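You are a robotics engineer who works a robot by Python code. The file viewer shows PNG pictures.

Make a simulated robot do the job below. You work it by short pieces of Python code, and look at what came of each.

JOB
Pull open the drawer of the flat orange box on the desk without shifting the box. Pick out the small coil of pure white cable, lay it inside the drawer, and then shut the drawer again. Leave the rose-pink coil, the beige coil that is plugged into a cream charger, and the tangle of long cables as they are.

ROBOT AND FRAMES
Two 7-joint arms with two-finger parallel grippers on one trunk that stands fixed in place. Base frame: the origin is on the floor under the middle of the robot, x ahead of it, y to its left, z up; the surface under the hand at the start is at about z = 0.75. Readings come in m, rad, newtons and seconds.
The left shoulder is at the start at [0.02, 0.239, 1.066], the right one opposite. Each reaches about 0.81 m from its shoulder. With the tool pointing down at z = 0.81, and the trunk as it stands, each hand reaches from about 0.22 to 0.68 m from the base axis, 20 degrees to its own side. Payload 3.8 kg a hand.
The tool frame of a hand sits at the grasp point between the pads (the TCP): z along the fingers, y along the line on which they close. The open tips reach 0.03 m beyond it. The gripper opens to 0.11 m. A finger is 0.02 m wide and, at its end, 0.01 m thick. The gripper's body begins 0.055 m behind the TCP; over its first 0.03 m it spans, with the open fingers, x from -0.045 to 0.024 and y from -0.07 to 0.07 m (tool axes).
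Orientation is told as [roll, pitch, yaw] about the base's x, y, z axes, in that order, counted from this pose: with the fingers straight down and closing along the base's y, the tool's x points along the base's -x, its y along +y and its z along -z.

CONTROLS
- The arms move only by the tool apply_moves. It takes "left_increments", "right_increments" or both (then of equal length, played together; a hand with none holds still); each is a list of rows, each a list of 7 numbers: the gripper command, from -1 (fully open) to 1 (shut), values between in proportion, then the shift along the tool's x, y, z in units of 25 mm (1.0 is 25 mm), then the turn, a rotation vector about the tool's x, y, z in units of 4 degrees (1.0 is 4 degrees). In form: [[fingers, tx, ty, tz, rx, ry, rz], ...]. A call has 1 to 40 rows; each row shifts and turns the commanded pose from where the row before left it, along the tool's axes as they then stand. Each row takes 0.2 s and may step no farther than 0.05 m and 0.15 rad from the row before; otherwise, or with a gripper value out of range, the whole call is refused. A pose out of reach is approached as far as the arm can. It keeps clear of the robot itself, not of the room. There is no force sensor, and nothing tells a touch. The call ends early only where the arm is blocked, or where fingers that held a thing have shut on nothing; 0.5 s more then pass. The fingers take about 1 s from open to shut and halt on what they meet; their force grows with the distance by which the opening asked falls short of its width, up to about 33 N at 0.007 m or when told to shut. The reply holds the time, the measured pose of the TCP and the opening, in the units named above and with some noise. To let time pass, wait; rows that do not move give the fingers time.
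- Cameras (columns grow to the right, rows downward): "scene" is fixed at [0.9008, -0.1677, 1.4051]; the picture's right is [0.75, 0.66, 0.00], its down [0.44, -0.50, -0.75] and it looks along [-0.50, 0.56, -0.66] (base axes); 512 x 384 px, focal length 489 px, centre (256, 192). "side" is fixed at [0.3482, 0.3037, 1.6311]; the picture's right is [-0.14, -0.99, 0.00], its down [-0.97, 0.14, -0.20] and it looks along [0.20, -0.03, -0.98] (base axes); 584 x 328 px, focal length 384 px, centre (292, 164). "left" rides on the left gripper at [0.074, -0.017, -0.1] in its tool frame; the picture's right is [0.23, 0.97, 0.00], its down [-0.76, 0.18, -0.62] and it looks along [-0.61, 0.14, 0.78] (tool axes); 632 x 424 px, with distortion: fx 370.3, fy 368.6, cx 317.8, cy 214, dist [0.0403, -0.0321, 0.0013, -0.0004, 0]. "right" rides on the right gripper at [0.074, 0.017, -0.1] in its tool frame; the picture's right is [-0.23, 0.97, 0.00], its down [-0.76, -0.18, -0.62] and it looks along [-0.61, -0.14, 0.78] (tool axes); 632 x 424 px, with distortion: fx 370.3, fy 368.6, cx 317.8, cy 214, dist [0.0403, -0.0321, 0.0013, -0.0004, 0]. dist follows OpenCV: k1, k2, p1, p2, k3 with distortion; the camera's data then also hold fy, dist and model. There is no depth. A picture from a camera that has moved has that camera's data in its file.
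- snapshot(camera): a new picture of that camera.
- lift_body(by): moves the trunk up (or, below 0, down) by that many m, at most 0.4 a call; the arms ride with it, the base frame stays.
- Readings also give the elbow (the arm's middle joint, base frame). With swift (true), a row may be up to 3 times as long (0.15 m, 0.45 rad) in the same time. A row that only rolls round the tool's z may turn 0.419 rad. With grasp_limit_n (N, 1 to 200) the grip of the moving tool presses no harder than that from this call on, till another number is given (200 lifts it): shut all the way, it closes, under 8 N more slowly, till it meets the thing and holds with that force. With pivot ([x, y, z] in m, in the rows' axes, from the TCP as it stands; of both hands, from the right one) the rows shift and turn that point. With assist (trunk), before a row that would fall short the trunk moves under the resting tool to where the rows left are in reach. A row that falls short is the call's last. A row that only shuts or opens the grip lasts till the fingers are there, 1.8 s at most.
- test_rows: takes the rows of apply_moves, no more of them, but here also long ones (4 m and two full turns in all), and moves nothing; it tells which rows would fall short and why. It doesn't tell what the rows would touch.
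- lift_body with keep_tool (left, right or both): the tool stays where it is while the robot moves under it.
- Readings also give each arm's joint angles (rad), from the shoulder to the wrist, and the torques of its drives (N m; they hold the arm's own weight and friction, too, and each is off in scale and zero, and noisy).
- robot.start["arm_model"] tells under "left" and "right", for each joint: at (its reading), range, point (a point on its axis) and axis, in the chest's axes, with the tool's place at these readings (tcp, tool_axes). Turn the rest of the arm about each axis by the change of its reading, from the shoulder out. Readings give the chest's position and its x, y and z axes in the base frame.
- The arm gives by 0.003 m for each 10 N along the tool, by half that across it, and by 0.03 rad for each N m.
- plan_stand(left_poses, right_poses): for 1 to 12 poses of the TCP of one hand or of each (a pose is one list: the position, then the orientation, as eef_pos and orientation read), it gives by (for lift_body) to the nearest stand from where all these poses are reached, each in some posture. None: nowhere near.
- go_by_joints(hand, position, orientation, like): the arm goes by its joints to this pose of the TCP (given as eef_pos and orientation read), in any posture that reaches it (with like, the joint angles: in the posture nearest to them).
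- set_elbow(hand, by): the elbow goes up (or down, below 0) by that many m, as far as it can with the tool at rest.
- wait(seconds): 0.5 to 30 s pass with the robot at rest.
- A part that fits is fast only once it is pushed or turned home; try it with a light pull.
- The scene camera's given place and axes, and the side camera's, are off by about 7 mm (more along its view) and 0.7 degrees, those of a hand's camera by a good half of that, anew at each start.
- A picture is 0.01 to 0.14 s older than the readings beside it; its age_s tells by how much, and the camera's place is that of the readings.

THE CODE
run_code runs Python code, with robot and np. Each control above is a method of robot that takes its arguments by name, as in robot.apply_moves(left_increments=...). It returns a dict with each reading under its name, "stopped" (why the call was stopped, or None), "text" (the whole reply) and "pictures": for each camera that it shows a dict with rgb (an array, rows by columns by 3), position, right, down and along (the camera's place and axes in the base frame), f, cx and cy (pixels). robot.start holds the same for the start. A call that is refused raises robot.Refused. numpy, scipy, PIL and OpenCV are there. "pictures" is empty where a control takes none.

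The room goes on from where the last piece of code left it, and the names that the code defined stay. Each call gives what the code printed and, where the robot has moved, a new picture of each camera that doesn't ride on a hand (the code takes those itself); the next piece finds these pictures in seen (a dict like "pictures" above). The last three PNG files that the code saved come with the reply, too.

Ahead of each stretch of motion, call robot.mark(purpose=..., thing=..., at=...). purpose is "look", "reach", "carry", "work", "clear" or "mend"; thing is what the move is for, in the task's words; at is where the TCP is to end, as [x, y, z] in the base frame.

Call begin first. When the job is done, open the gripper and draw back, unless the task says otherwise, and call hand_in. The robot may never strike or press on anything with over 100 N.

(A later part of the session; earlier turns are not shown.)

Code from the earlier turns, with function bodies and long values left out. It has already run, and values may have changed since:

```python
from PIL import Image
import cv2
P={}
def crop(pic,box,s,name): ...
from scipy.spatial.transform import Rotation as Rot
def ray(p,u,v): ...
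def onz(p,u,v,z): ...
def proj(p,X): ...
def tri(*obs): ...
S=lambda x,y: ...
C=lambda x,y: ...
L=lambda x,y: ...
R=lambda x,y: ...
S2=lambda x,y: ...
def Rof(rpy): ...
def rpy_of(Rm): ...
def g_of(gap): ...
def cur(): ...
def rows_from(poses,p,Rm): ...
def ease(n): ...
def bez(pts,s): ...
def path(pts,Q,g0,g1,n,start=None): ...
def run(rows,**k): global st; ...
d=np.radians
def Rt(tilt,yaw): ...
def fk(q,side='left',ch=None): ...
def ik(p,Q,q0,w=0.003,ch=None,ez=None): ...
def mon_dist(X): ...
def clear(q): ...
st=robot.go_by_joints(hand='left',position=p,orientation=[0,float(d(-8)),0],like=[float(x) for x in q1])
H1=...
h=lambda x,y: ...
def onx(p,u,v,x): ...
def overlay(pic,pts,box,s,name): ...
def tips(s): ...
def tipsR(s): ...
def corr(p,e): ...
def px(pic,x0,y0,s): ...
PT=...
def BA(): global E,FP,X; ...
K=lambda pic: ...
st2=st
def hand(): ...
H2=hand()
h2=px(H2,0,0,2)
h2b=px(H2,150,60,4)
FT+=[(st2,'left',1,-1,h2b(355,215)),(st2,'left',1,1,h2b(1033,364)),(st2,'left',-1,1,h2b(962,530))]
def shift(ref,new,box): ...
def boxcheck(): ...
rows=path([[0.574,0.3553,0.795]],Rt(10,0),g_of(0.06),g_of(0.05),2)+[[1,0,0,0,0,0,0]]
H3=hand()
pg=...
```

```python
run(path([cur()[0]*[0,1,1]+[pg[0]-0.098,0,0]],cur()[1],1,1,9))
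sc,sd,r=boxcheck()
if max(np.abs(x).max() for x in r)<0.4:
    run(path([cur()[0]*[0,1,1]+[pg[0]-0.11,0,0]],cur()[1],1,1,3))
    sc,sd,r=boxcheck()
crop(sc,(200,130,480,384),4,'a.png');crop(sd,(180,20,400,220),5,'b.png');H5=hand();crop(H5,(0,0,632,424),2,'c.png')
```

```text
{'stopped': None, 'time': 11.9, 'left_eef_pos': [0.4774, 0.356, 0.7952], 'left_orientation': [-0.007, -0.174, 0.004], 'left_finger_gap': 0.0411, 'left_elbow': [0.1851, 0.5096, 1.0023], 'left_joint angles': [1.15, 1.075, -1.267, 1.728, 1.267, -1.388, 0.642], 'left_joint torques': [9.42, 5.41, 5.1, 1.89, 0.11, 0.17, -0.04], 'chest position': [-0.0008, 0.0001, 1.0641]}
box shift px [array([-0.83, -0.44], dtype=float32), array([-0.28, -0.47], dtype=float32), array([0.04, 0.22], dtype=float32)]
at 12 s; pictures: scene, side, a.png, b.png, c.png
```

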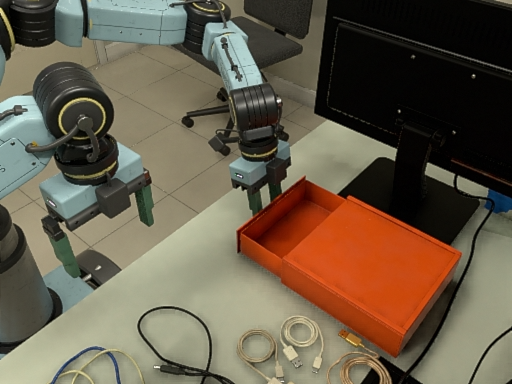

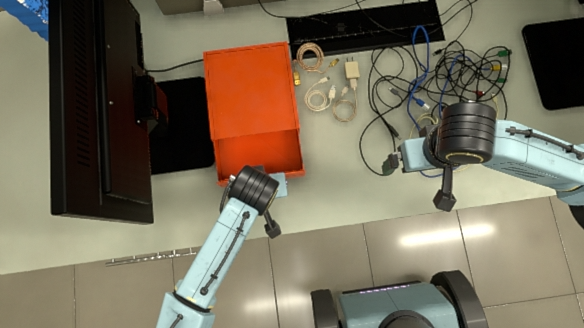

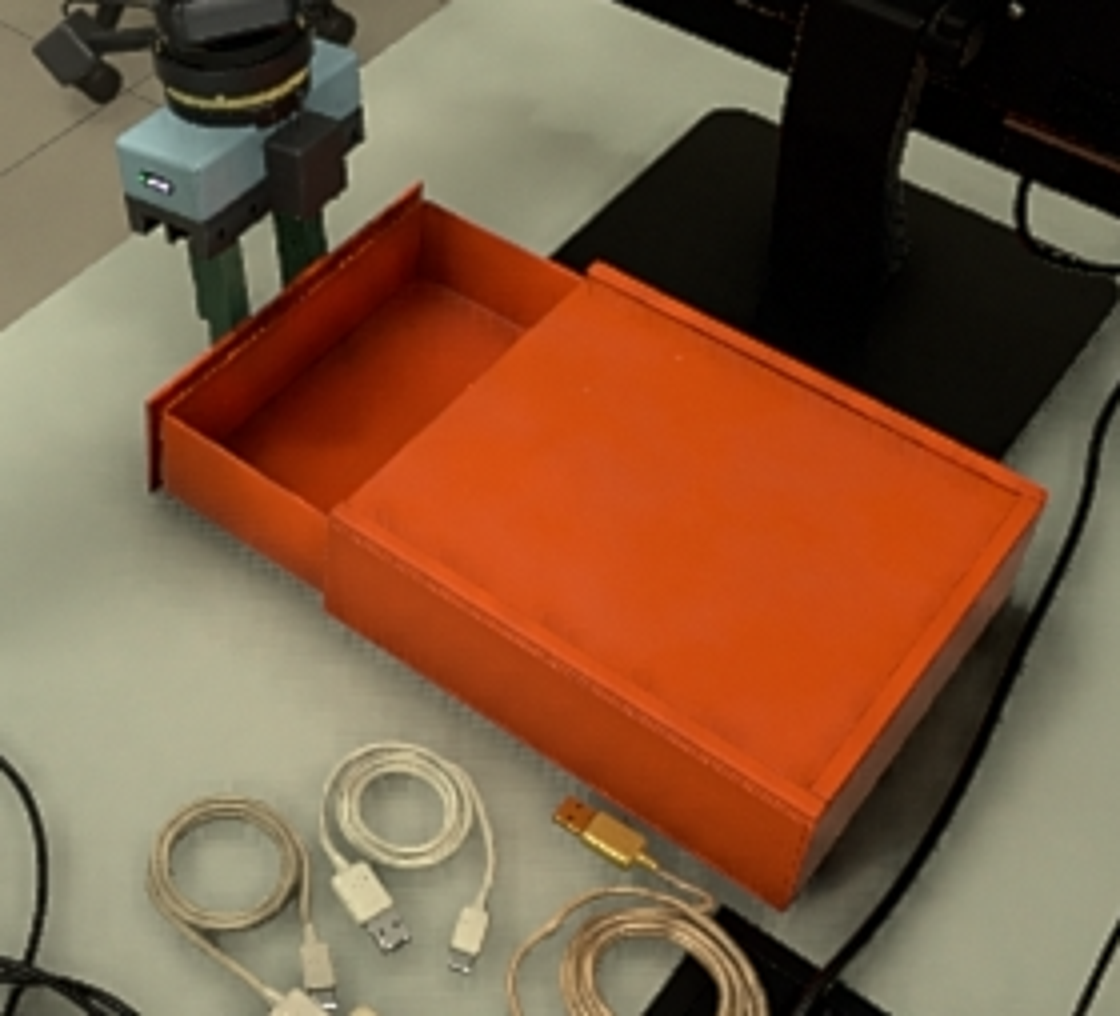

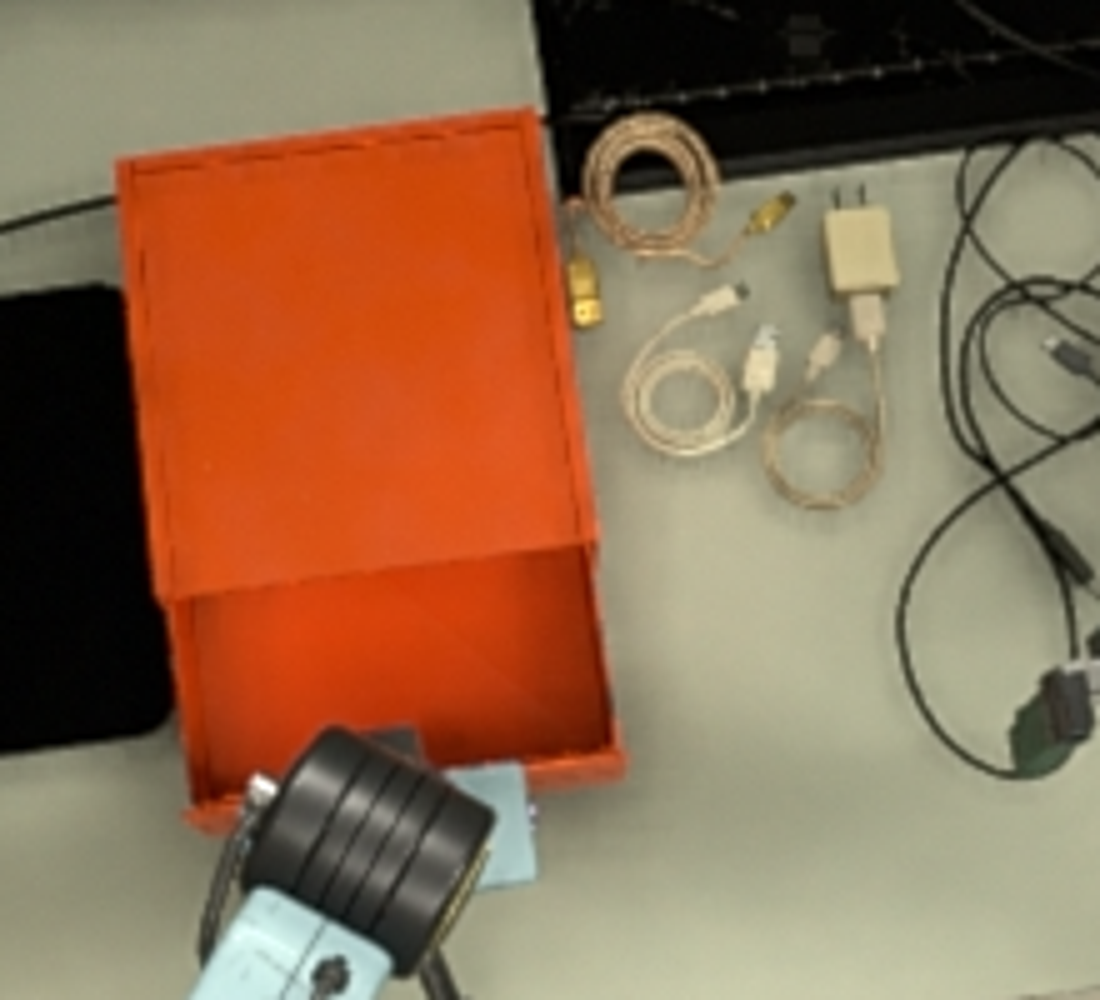

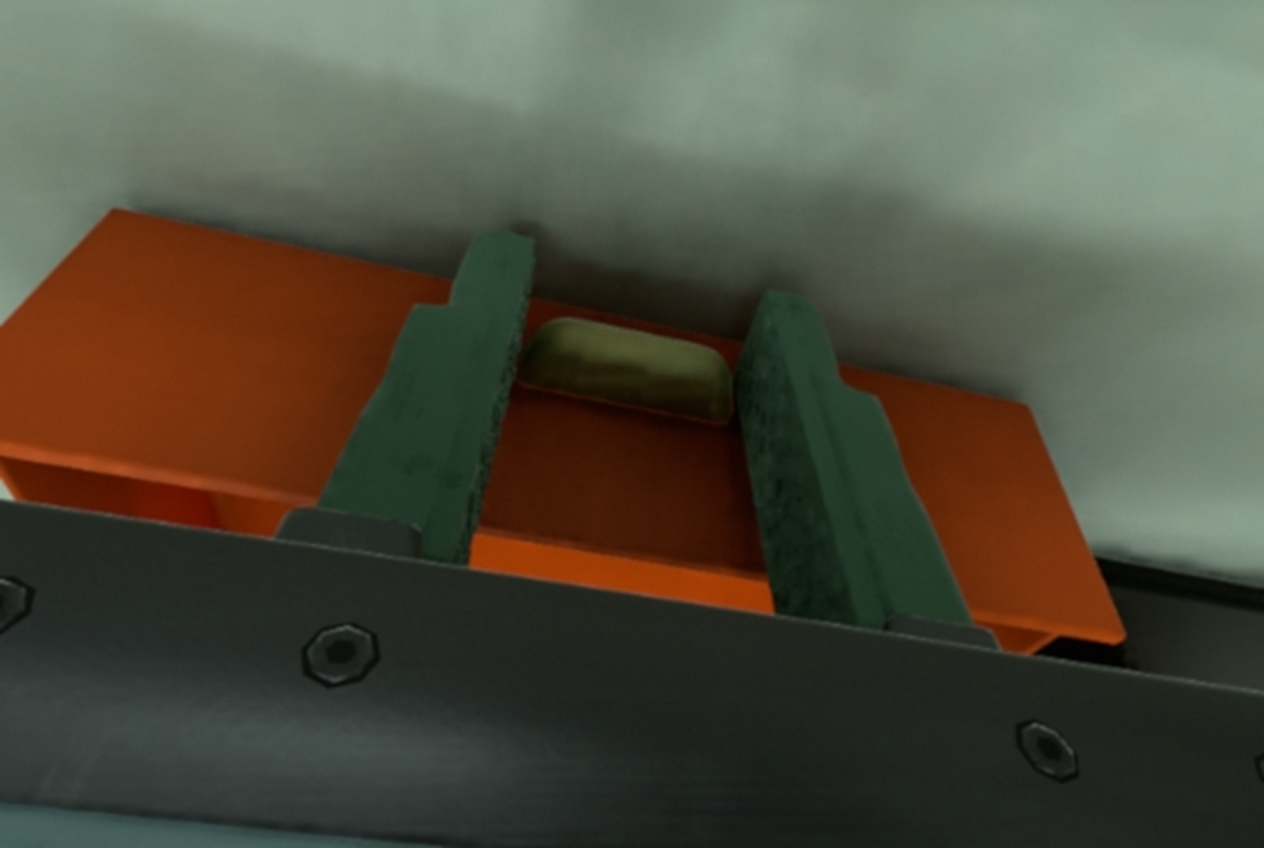

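```python
SC5,SD5=sc,sd
c5=px(K(SC5),200,130,4);s5=px(K(SD5),180,20,5)
print('drawer front R top',tri(c5(147,404),s5(624,750)))
print('drawer front L top',tri(c5(421,182),s5(184,812)))
print('inner R top',tri(c5(170,412),s5(612,742)))
print('case R top',tri(c5(330,513),s5(595,540)),'case L',tri(c5(597,261),s5(163,600)))
print('floor corner', onx(*c5(420,280),0.500), onx(*c5(424,203),0.500))
def ortho(pic,z,x0,x1,y0,y1,s=6000,grid=True):
    xs=np.arange(x1,x0,-1/s);ys=np.arange(y1,y0,-1/s)
    XX,YY=np.meshgrid(xs,ys,indexing='ij');D=np.stack([XX,YY,np.full_like(XX,z)],-1)-pic['position']
    a=D@pic['right']/(D@pic['along']);b=D@pic['down']/(D@pic['along'])
    if 'dist' in pic:
        k1,k2,p1,p2,_=pic['dist'];r2=a*a+b*b;m=1+k1*r2+k2*r2*r2
        a,b=a*m+2*p1*a*b+p2*(r2+2*a*a),b*m+p1*(r2+2*b*b)+2*p2*a*b
    im=cv2.remap(pic['rgb'],(pic['cx']+pic['f']*a).astype(np.float32),(pic['cy']+pic.get('fy',pic['f'])*b).astype(np.float32),cv2.INTER_CUBIC)
    if grid:
        for x in np.arange(np.ceil(x0*50)/50,x1,.02):
            r=int((x1-x)*s);cv2.line(im,(0,r),(im.shape[1],r),(0,120,255),1);cv2.putText(im,'%.2f'%x,(2,r-3),0,.5,(0,0,255),1)
        for y in np.arange(np.ceil(y0*50)/50,y1,.02):
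            c=int((y1-y)*s);cv2.line(im,(c,0),(c,im.shape[0]),(0,120,255),1);cv2.putText(im,'%.2f'%y,(c+2,14),0,.5,(0,0,255),1)
    return im
Image.fromarray(ortho(K(SC5),0.753,0.60,0.76,0.10,0.28)).save('a.png')
Image.fromarray(ortho(K(SD5),0.753,0.60,0.76,0.10,0.28)).save('b.png')
Image.fromarray(ortho(K(H1),0.753,0.60,0.76,0.10,0.28)).save('c.png')
```

```text
drawer front R top (array([0.4968, 0.2554, 0.8091]), [0.0018, 0.0018])
drawer front L top (array([0.4968, 0.4486, 0.8101]), [0.0011, 0.0011])
inner R top (array([0.5029, 0.2609, 0.8039]), [0.0004, 0.0004])
case R top (array([0.593 , 0.2553, 0.8115]), [0.0005, 0.0005]) case L (array([0.5926, 0.4487, 0.8144]), [0.0007, 0.0007])
floor corner [0.5    0.4488 0.7486] [0.5    0.4462 0.8   ]
at 12 s; pictures: a.png, b.png, c.png
```

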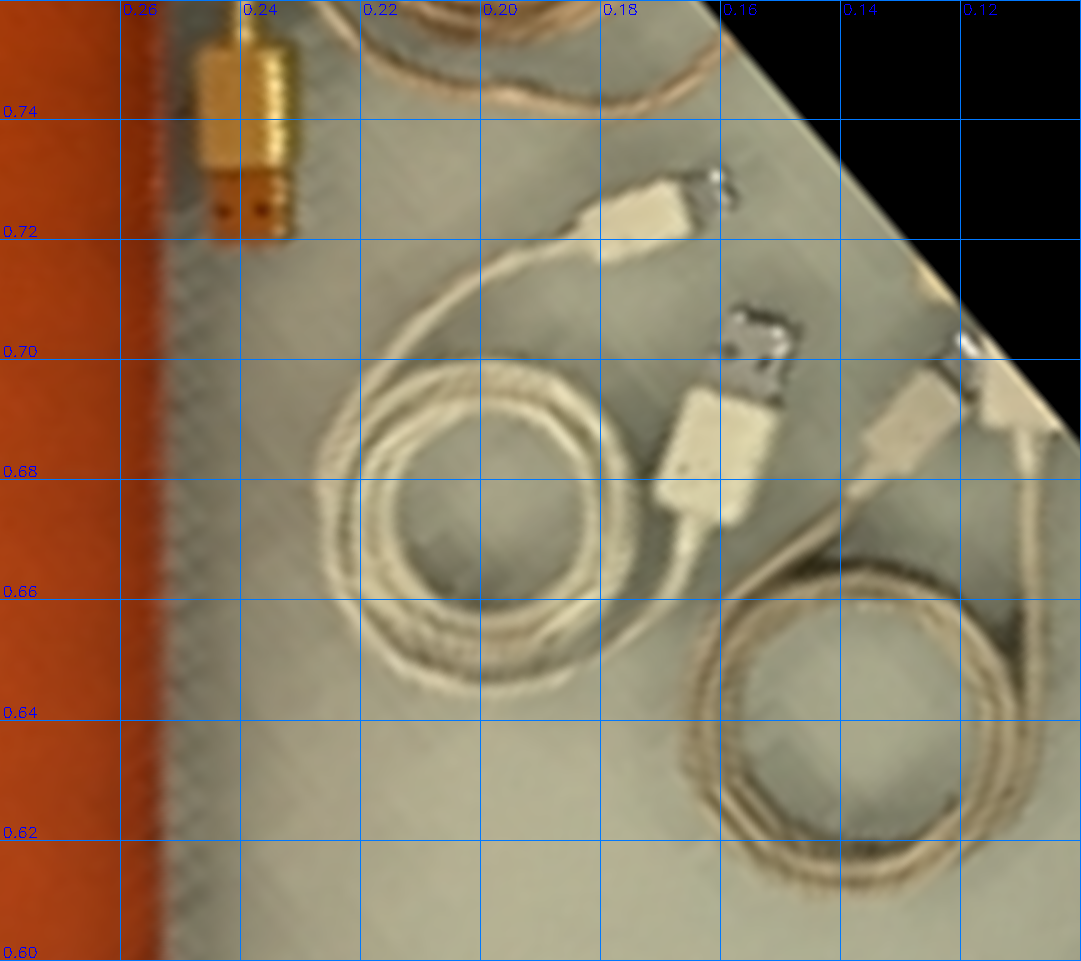

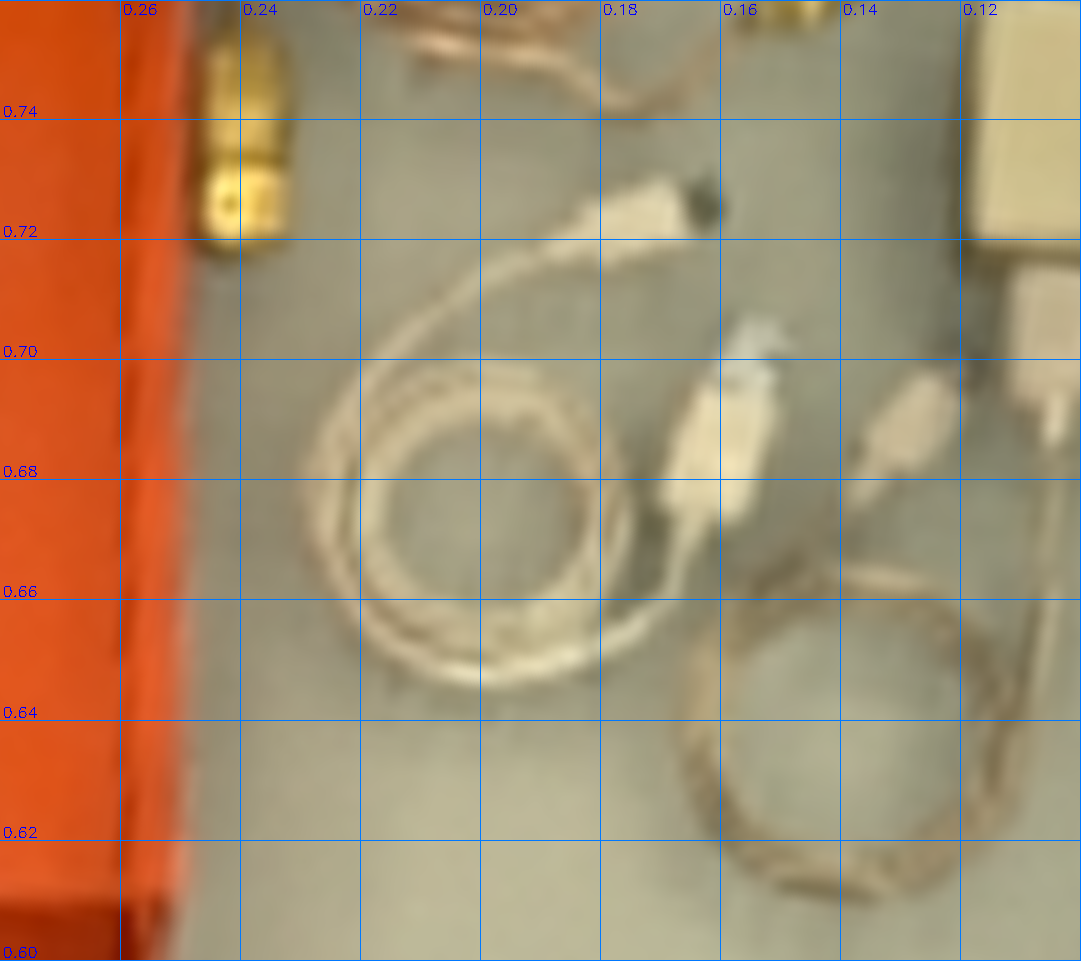

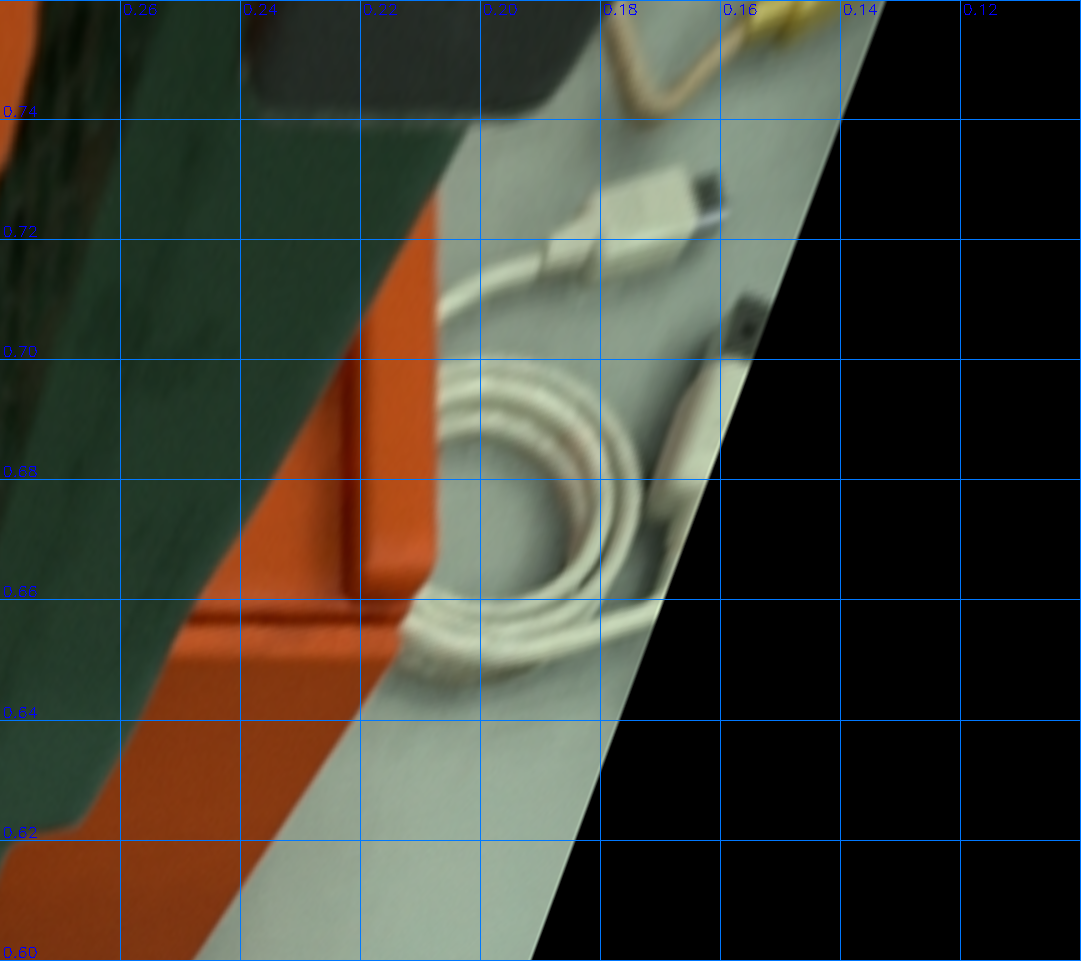

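```python
Qg=Rt(13,35)
ctr=np.array([0.675,0.199,0.75])
tipg=ctr+Qg[:,1]*0.023+[0,0,0.0035]
pG=tipg-Qg[:,2]*0.03
pre=pG-Qg[:,2]*0.06
print(pG,pre)
p0,Q0=cur()
up=np.array([p0[0]-0.008,p0[1],0.86])
r1=[[g_of(0.056),0,0,0,0,0,0]]+path([p0+[-0.01,0,0.015],up],Q0,g_of(0.056),g_of(0.056),4)
r2=path([[0.52,0.30,0.89],[0.62,0.20,0.90],pre],Qg,g_of(0.056),g_of(0.03),12,start=(up,Q0))
r3=path([pG],Qg,g_of(0.03),g_of(0.03),5,start=(pre,Qg))
print(robot.test_rows(left_increments=r1+r2+r3)['text'])
def play(rows,p,Q):
    out=[]
    for r in rows:
        p=p+Q@np.array(r[1:4])*.025;Q=Q@Rot.from_rotvec(d(4)*np.array(r[4:])).as_matrix();out.append((p,Q))
    return out
for p,Q in play(r1+r2+r3,p0,Q0): print(p+Q[:,2]*.03)
```

```text
[0.6563 0.214  0.7827] [0.6452 0.2062 0.8412]
every row is in reach
[0.4826 0.3558 0.7657]
[0.4798 0.3558 0.7712]
[0.4756 0.3558 0.7894]
[0.4743 0.3558 0.8157]
[0.4746 0.3558 0.8305]
[0.4777 0.3525 0.8322]
[0.4867 0.343  0.8368]
[0.5017 0.3275 0.8429]
[0.5221 0.307  0.849 ]
[0.5465 0.2834 0.8533]
[0.5725 0.2596 0.8545]
[0.5973 0.2386 0.8516]
[0.6184 0.223  0.8446]
[0.634  0.2138 0.8346]
[0.644  0.2101 0.8239]
[0.6492 0.2098 0.8153]
[0.6508 0.2101 0.812 ]
[0.6519 0.2109 0.8059]
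[0.6546 0.2128 0.7914]
[0.6579 0.2151 0.7741]
[0.6607 0.217  0.7596]
[0.6618 0.2178 0.7535]
at 12 s; pictures: scene, side
```

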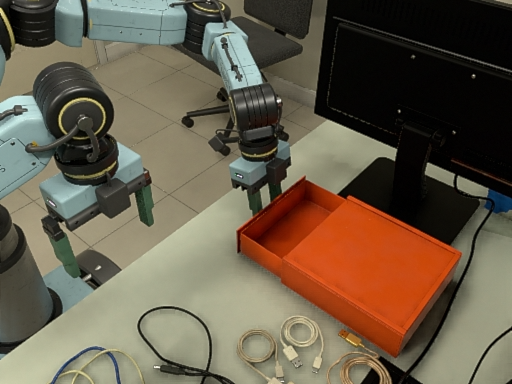

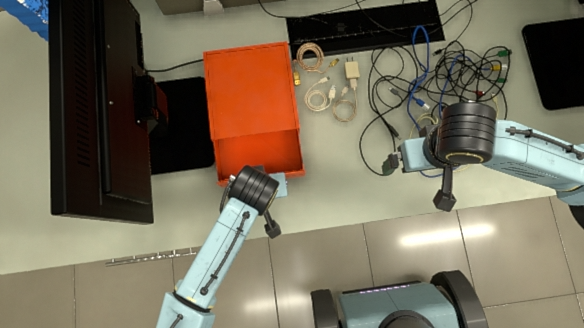

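```python
fl=lambda v:[float(x) for x in v]
robot.mark(purpose='clear',thing='drawer handle of the orange box',at=fl(up))
run(r1)
H6=hand(); st6=st
assert st['stopped'] is None and cur()[0][2]>0.855
robot.mark(purpose='reach',thing='small coil of pure white cable',at=fl(pG))
run(path([[0.52,0.30,0.89],[0.62,0.20,0.90],pre],Qg,g_of(0.056),g_of(0.03),12))
H7=hand(); st7=st
sc,sd,r=boxcheck()
crop(H6,(0,0,632,424),2,'a.png');crop(H7,(0,0,632,424),2,'b.png')
Image.fromarray(ortho(K(H7),0.753,0.60,0.76,0.10,0.28)).save('c.png')
```

```text
{'stopped': None, 'time': 13.6, 'left_eef_pos': [0.4683, 0.3564, 0.8603], 'left_orientation': [-0.006, -0.175, 0.001], 'left_finger_gap': 0.0558, 'left_elbow': [0.1865, 0.5161, 1.0165], 'left_joint angles': [1.241, 1.107, -1.201, 1.796, 1.344, -1.532, 0.651], 'left_joint torques': [10.28, 4.99, 5.78, 0.93, -0.07, 0.19, -0.07], 'chest position': [-0.0007, 0.0001, 1.0641]}
{'stopped': None, 'time': 16.3, 'left_eef_pos': [0.6447, 0.2048, 0.8408], 'left_orientation': [0.004, -0.224, 0.605], 'left_finger_gap': 0.0302, 'left_elbow': [0.3323, 0.2962, 1.019], 'left_joint angles': [1.396, 0.265, -1.278, 0.787, 1.079, -1.525, 1.093], 'left_joint torques': [16.05, 2.22, 3.31, 2.54, -0.29, 0.2, 0.02], 'chest position': [-0.0012, -0.0007, 1.0659]}
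box shift px [array([-0.63, -0.2 ], dtype=float32), array([-0.26, -0.37], dtype=float32), array([-0.06,  0.31], dtype=float32)]
at 16 s; pictures: scene, side, a.png, b.png, c.png
```

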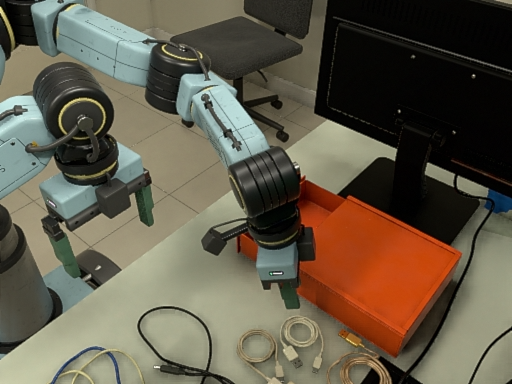

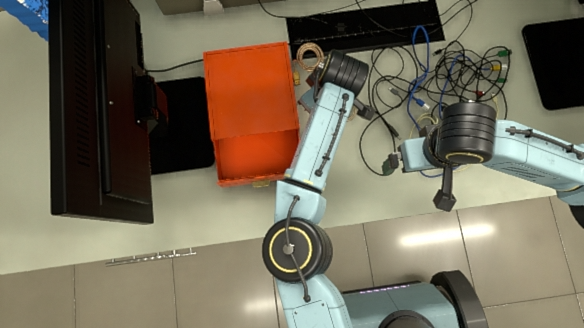

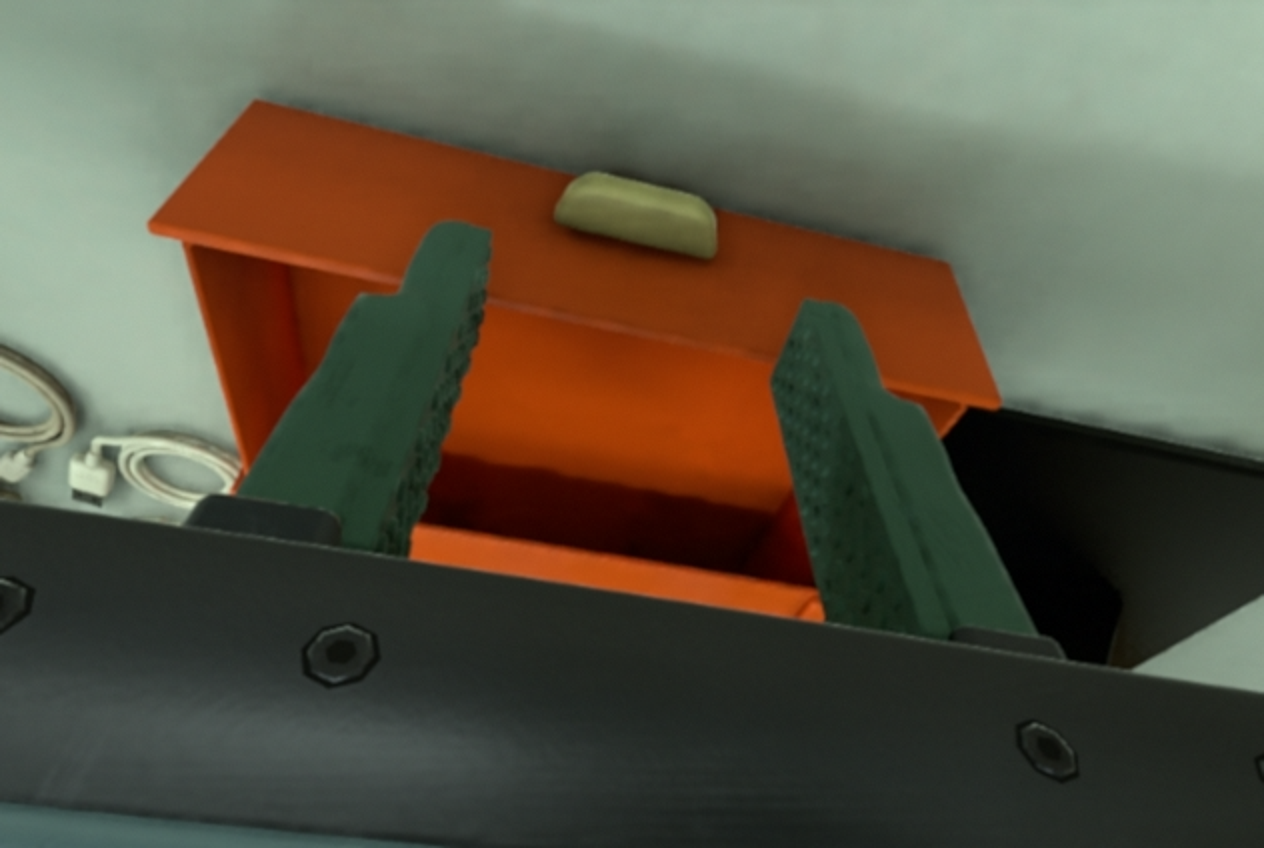

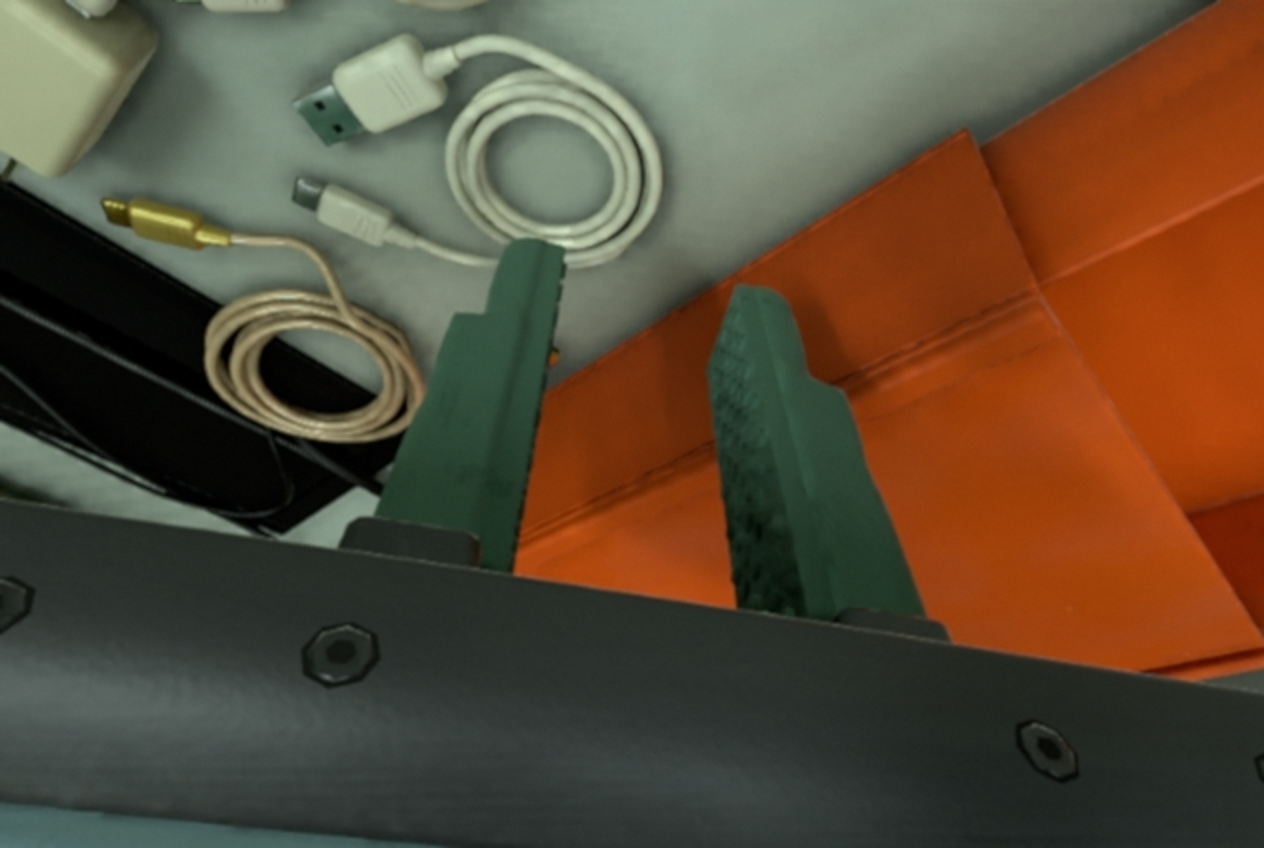

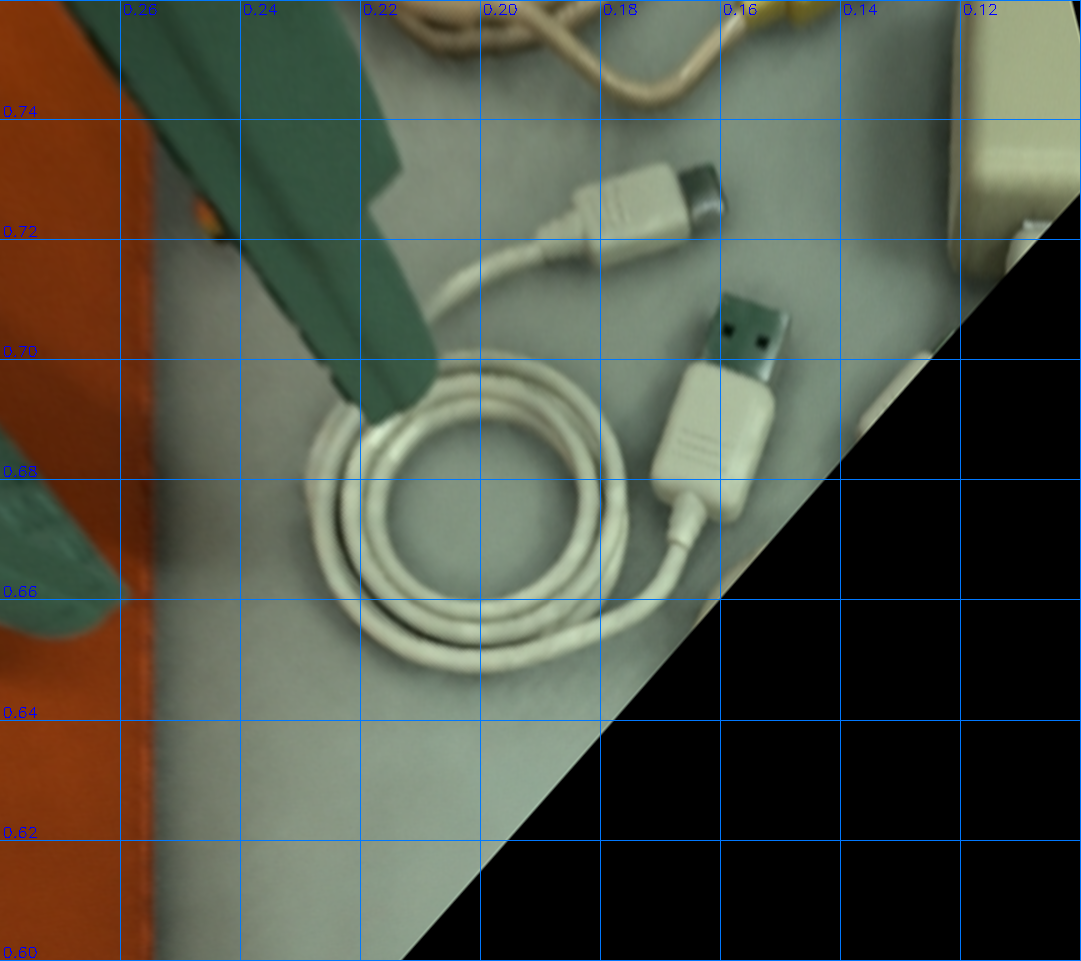

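```python
run(path([pG-Qg[:,2]*0.016],Qg,g_of(0.03),g_of(0.03),5))
H8=hand(); st8=st
sc,sd,r=boxcheck()
crop(H7,(120,0,400,180),5,'a.png');crop(H8,(100,40,420,240),4,'b.png')
crop(sc,(240,250,380,384),7,'c.png')
```

```text
{'stopped': None, 'time': 17.6, 'left_eef_pos': [0.6546, 0.2136, 0.7977], 'left_orientation': [-0.003, -0.224, 0.615], 'left_finger_gap': 0.0302, 'left_elbow': [0.3338, 0.2767, 1.0004], 'left_joint angles': [1.346, 0.211, -1.274, 0.635, 1.052, -1.417, 1.03], 'left_joint torques': [16.69, 1.87, 3.2, 2.85, -0.26, 0.19, 0.04], 'chest position': [-0.0011, -0.0009, 1.0659]}
box shift px [array([-0.63, -0.26], dtype=float32), array([-0.27, -0.37], dtype=float32), array([-0.06,  0.3 ], dtype=float32)]
at 18 s; pictures: scene, side, a.png, b.png, c.png
```

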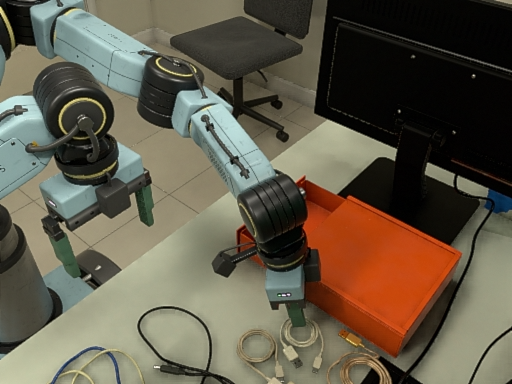

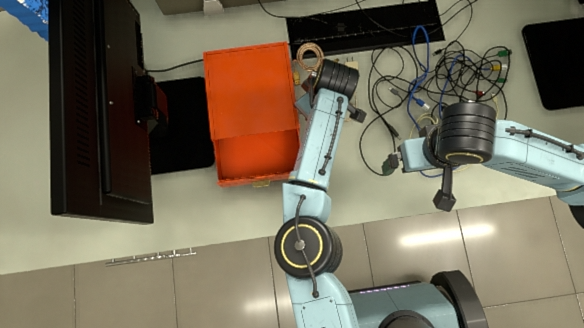

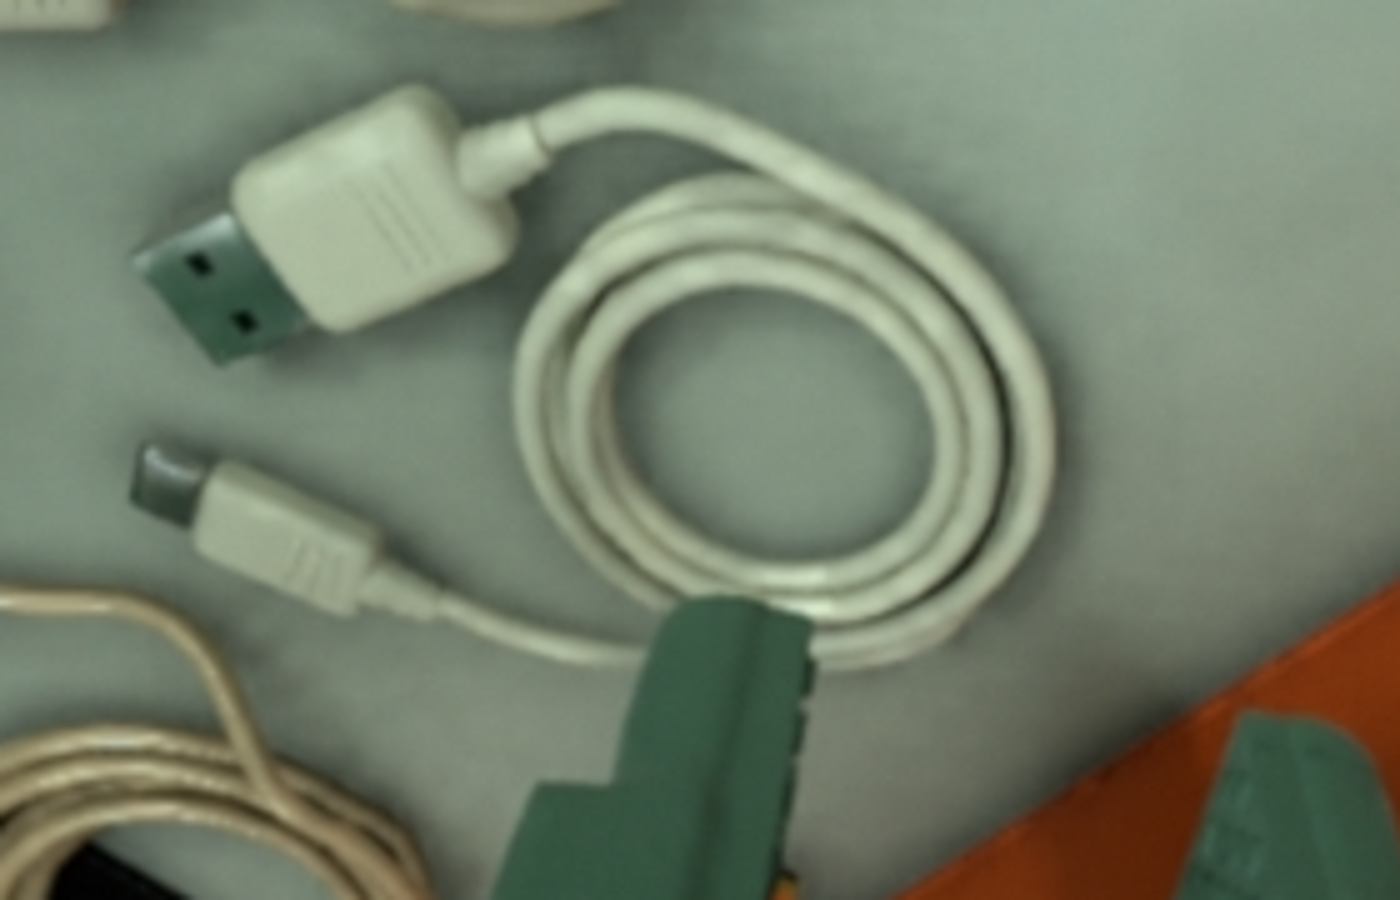

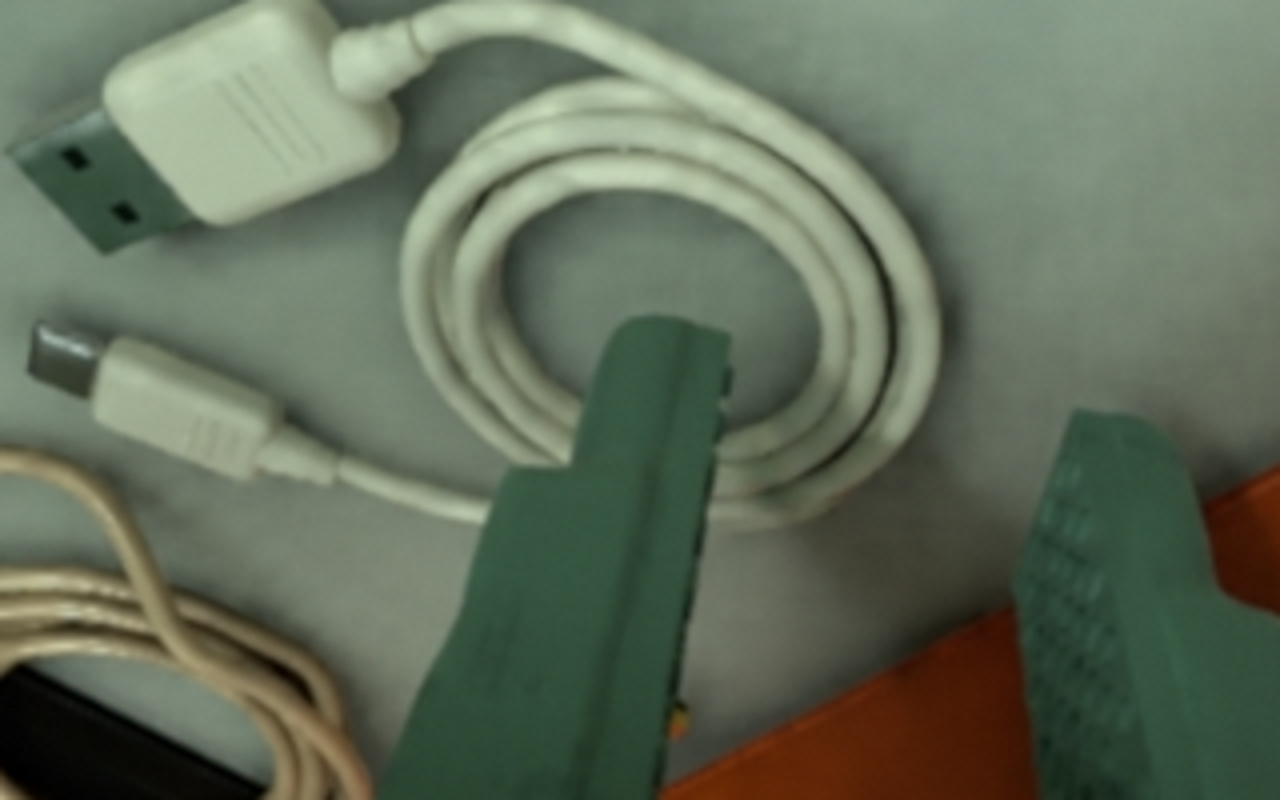

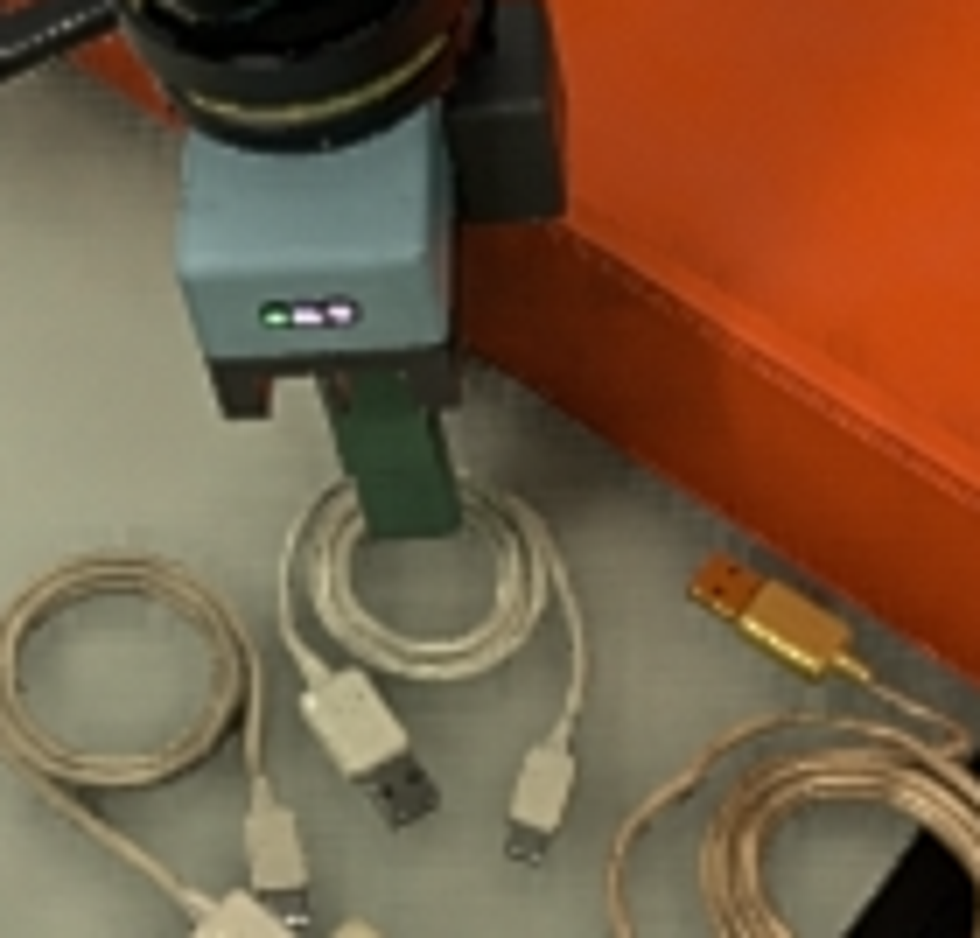

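```python
h7=px(K(H7),120,0,5);h8=px(K(H8),100,40,4);c8=px(K(sc),240,250,7);h6=px(K(H6),0,0,2)
print('hole1',tri(h7(199,264),h8(76,157)),tri(h7(199,264),h8(76,157),c8(391,800)))
print('hole2',tri(h7(245,322),h8(124,213)),tri(h7(245,322),h8(124,213),c8(412,786)))
print('A neck',tri(h7(538,138),h8(415,42)),tri(h7(538,138),h8(415,42),c8(308,660)))
print('C neck',tri(h7(440,605),h8(337,467)),tri(h7(440,605),h8(337,467),c8(570,716)))
print('ring ctr',tri(h7(770,420),h8(655,312)),tri(h7(770,420),h8(655,312),c8(424,577)))
im=ortho(K(H8),0.754,0.62,0.74,0.14,0.28,s=8000)
for sy in(-1,1):
    q=[tipg+Qg@np.array([x,sy*y,0]) for x,y in[(-.01,.015),(.01,.015),(.01,.025),(-.01,.025)]]
    cv2.polylines(im,[np.array([[(0.28-a[1])*8000,(0.74-a[0])*8000] for a in q],np.int32)],True,(255,0,255),2)
Image.fromarray(im).save('a.png')
print('drawer floor edge',[ (lambda o,dd:o+dd*(0.2625-o[1])/dd[1])(*ray(*h6(*uv))) for uv in[(288,268),(305,375)]])
print('drawer top edge',[onz(*h6(*uv),0.804) for uv in[(190,245),(245,465)]], 'front',onz(*h6(149,226),0.81),onz(*h6(1001,402),0.81))
```

```text
hole1 (array([0.7057, 0.1522, 0.7488]), [0.0011, 0.0011]) (array([0.7014, 0.1517, 0.7539]), [0.0014, 0.0009, 0.0005])
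hole2 (array([0.7071, 0.158 , 0.7496]), [0.0011, 0.0011]) (array([0.703 , 0.1572, 0.7543]), [0.0016, 0.0007, 0.0009])
A neck (array([0.6736, 0.167 , 0.7448]), [0.001, 0.001]) (array([0.6685, 0.1657, 0.7535]), [0.0011, 0.001, 0.0001])
C neck (array([0.7292, 0.1926, 0.7405]), [0.0011, 0.0011]) (array([0.7179, 0.1895, 0.753 ]), [0.0008, 0.0021, 0.0015])
ring ctr (array([0.6836, 0.2032, 0.737 ]), [0.0008, 0.0008]) (array([0.6746, 0.1981, 0.7519]), [0.0009, 0.0014, 0.0006])
drawer floor edge [array([0.5376, 0.2625, 0.7663]), array([0.5827, 0.2625, 0.7662])]
drawer top edge [array([0.5039, 0.2588, 0.804 ]), array([0.5854, 0.2575, 0.804 ])] front [0.4959 0.255  0.81  ] [0.4958 0.45   0.81  ]
at 18 s; pictures: a.png
```

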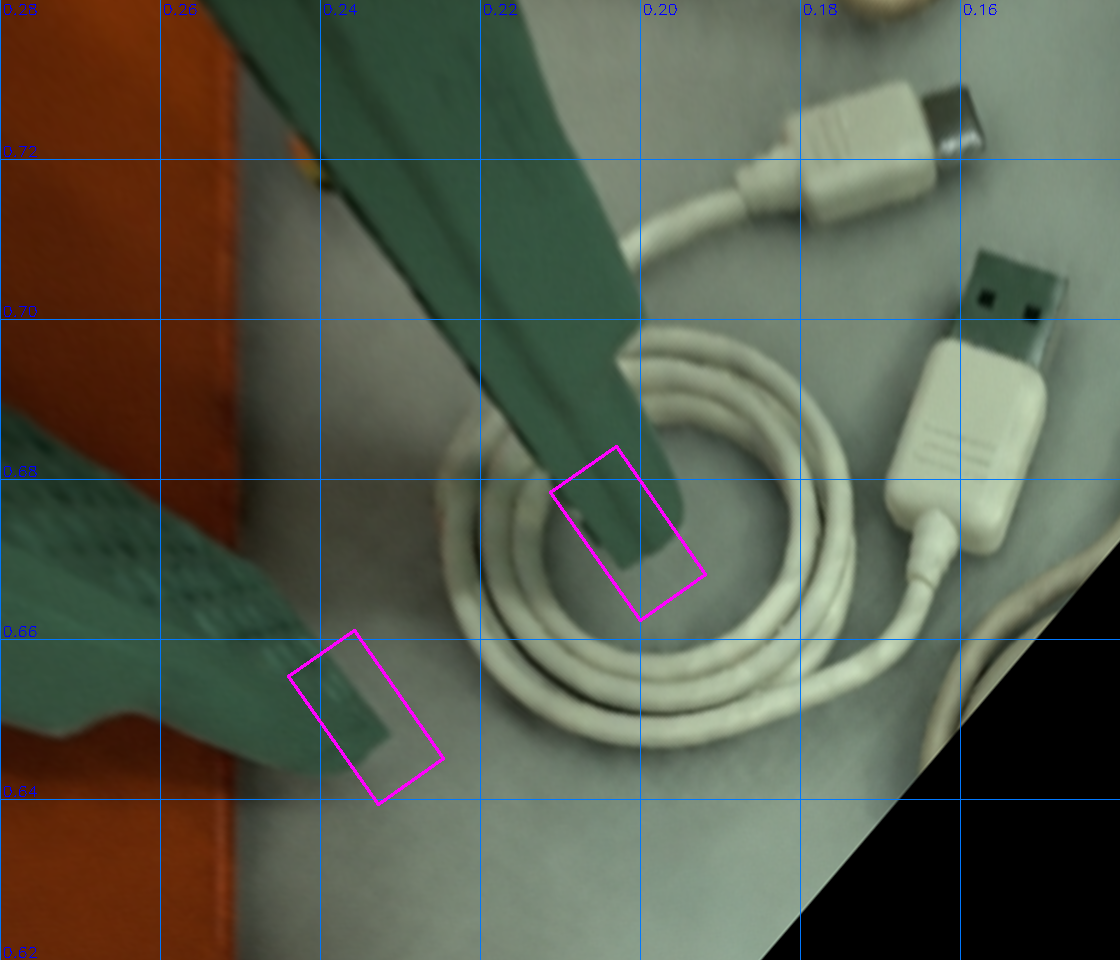

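```python
pG2=pG+[-0.002,-0.002,-0.0005]
robot.mark(purpose='reach',thing='small coil of pure white cable',at=fl(pG2))
run(path([pG2],Qg,g_of(0.03),g_of(0.03),4)+[[g_of(0.03),0,0,0,0,0,0],[1,0,0,0,0,0,0]],grasp_limit_n=14)
H9=hand(); st9=st
sc,sd,r=boxcheck()
crop(H9,(80,60,420,280),4,'b.png')
crop(sc,(240,250,380,384),7,'c.png')
```

```text
{'stopped': None, 'time': 20.1, 'left_eef_pos': [0.6529, 0.2118, 0.7811], 'left_orientation': [-0.005, -0.234, 0.614], 'left_finger_gap': 0.0058, 'left_elbow': [0.3351, 0.2778, 0.9936], 'left_joint angles': [1.321, 0.201, -1.278, 0.627, 1.035, -1.386, 1.037], 'left_joint torques': [16.77, 2.51, 2.96, 2.77, -0.23, 0.07, 0.03], 'chest position': [-0.0012, -0.0008, 1.0659]}
box shift px [array([-0.64, -0.24], dtype=float32), array([-0.26, -0.36], dtype=float32), array([-0.05,  0.31], dtype=float32)]
at 20 s; pictures: scene, side, b.png, c.png
```

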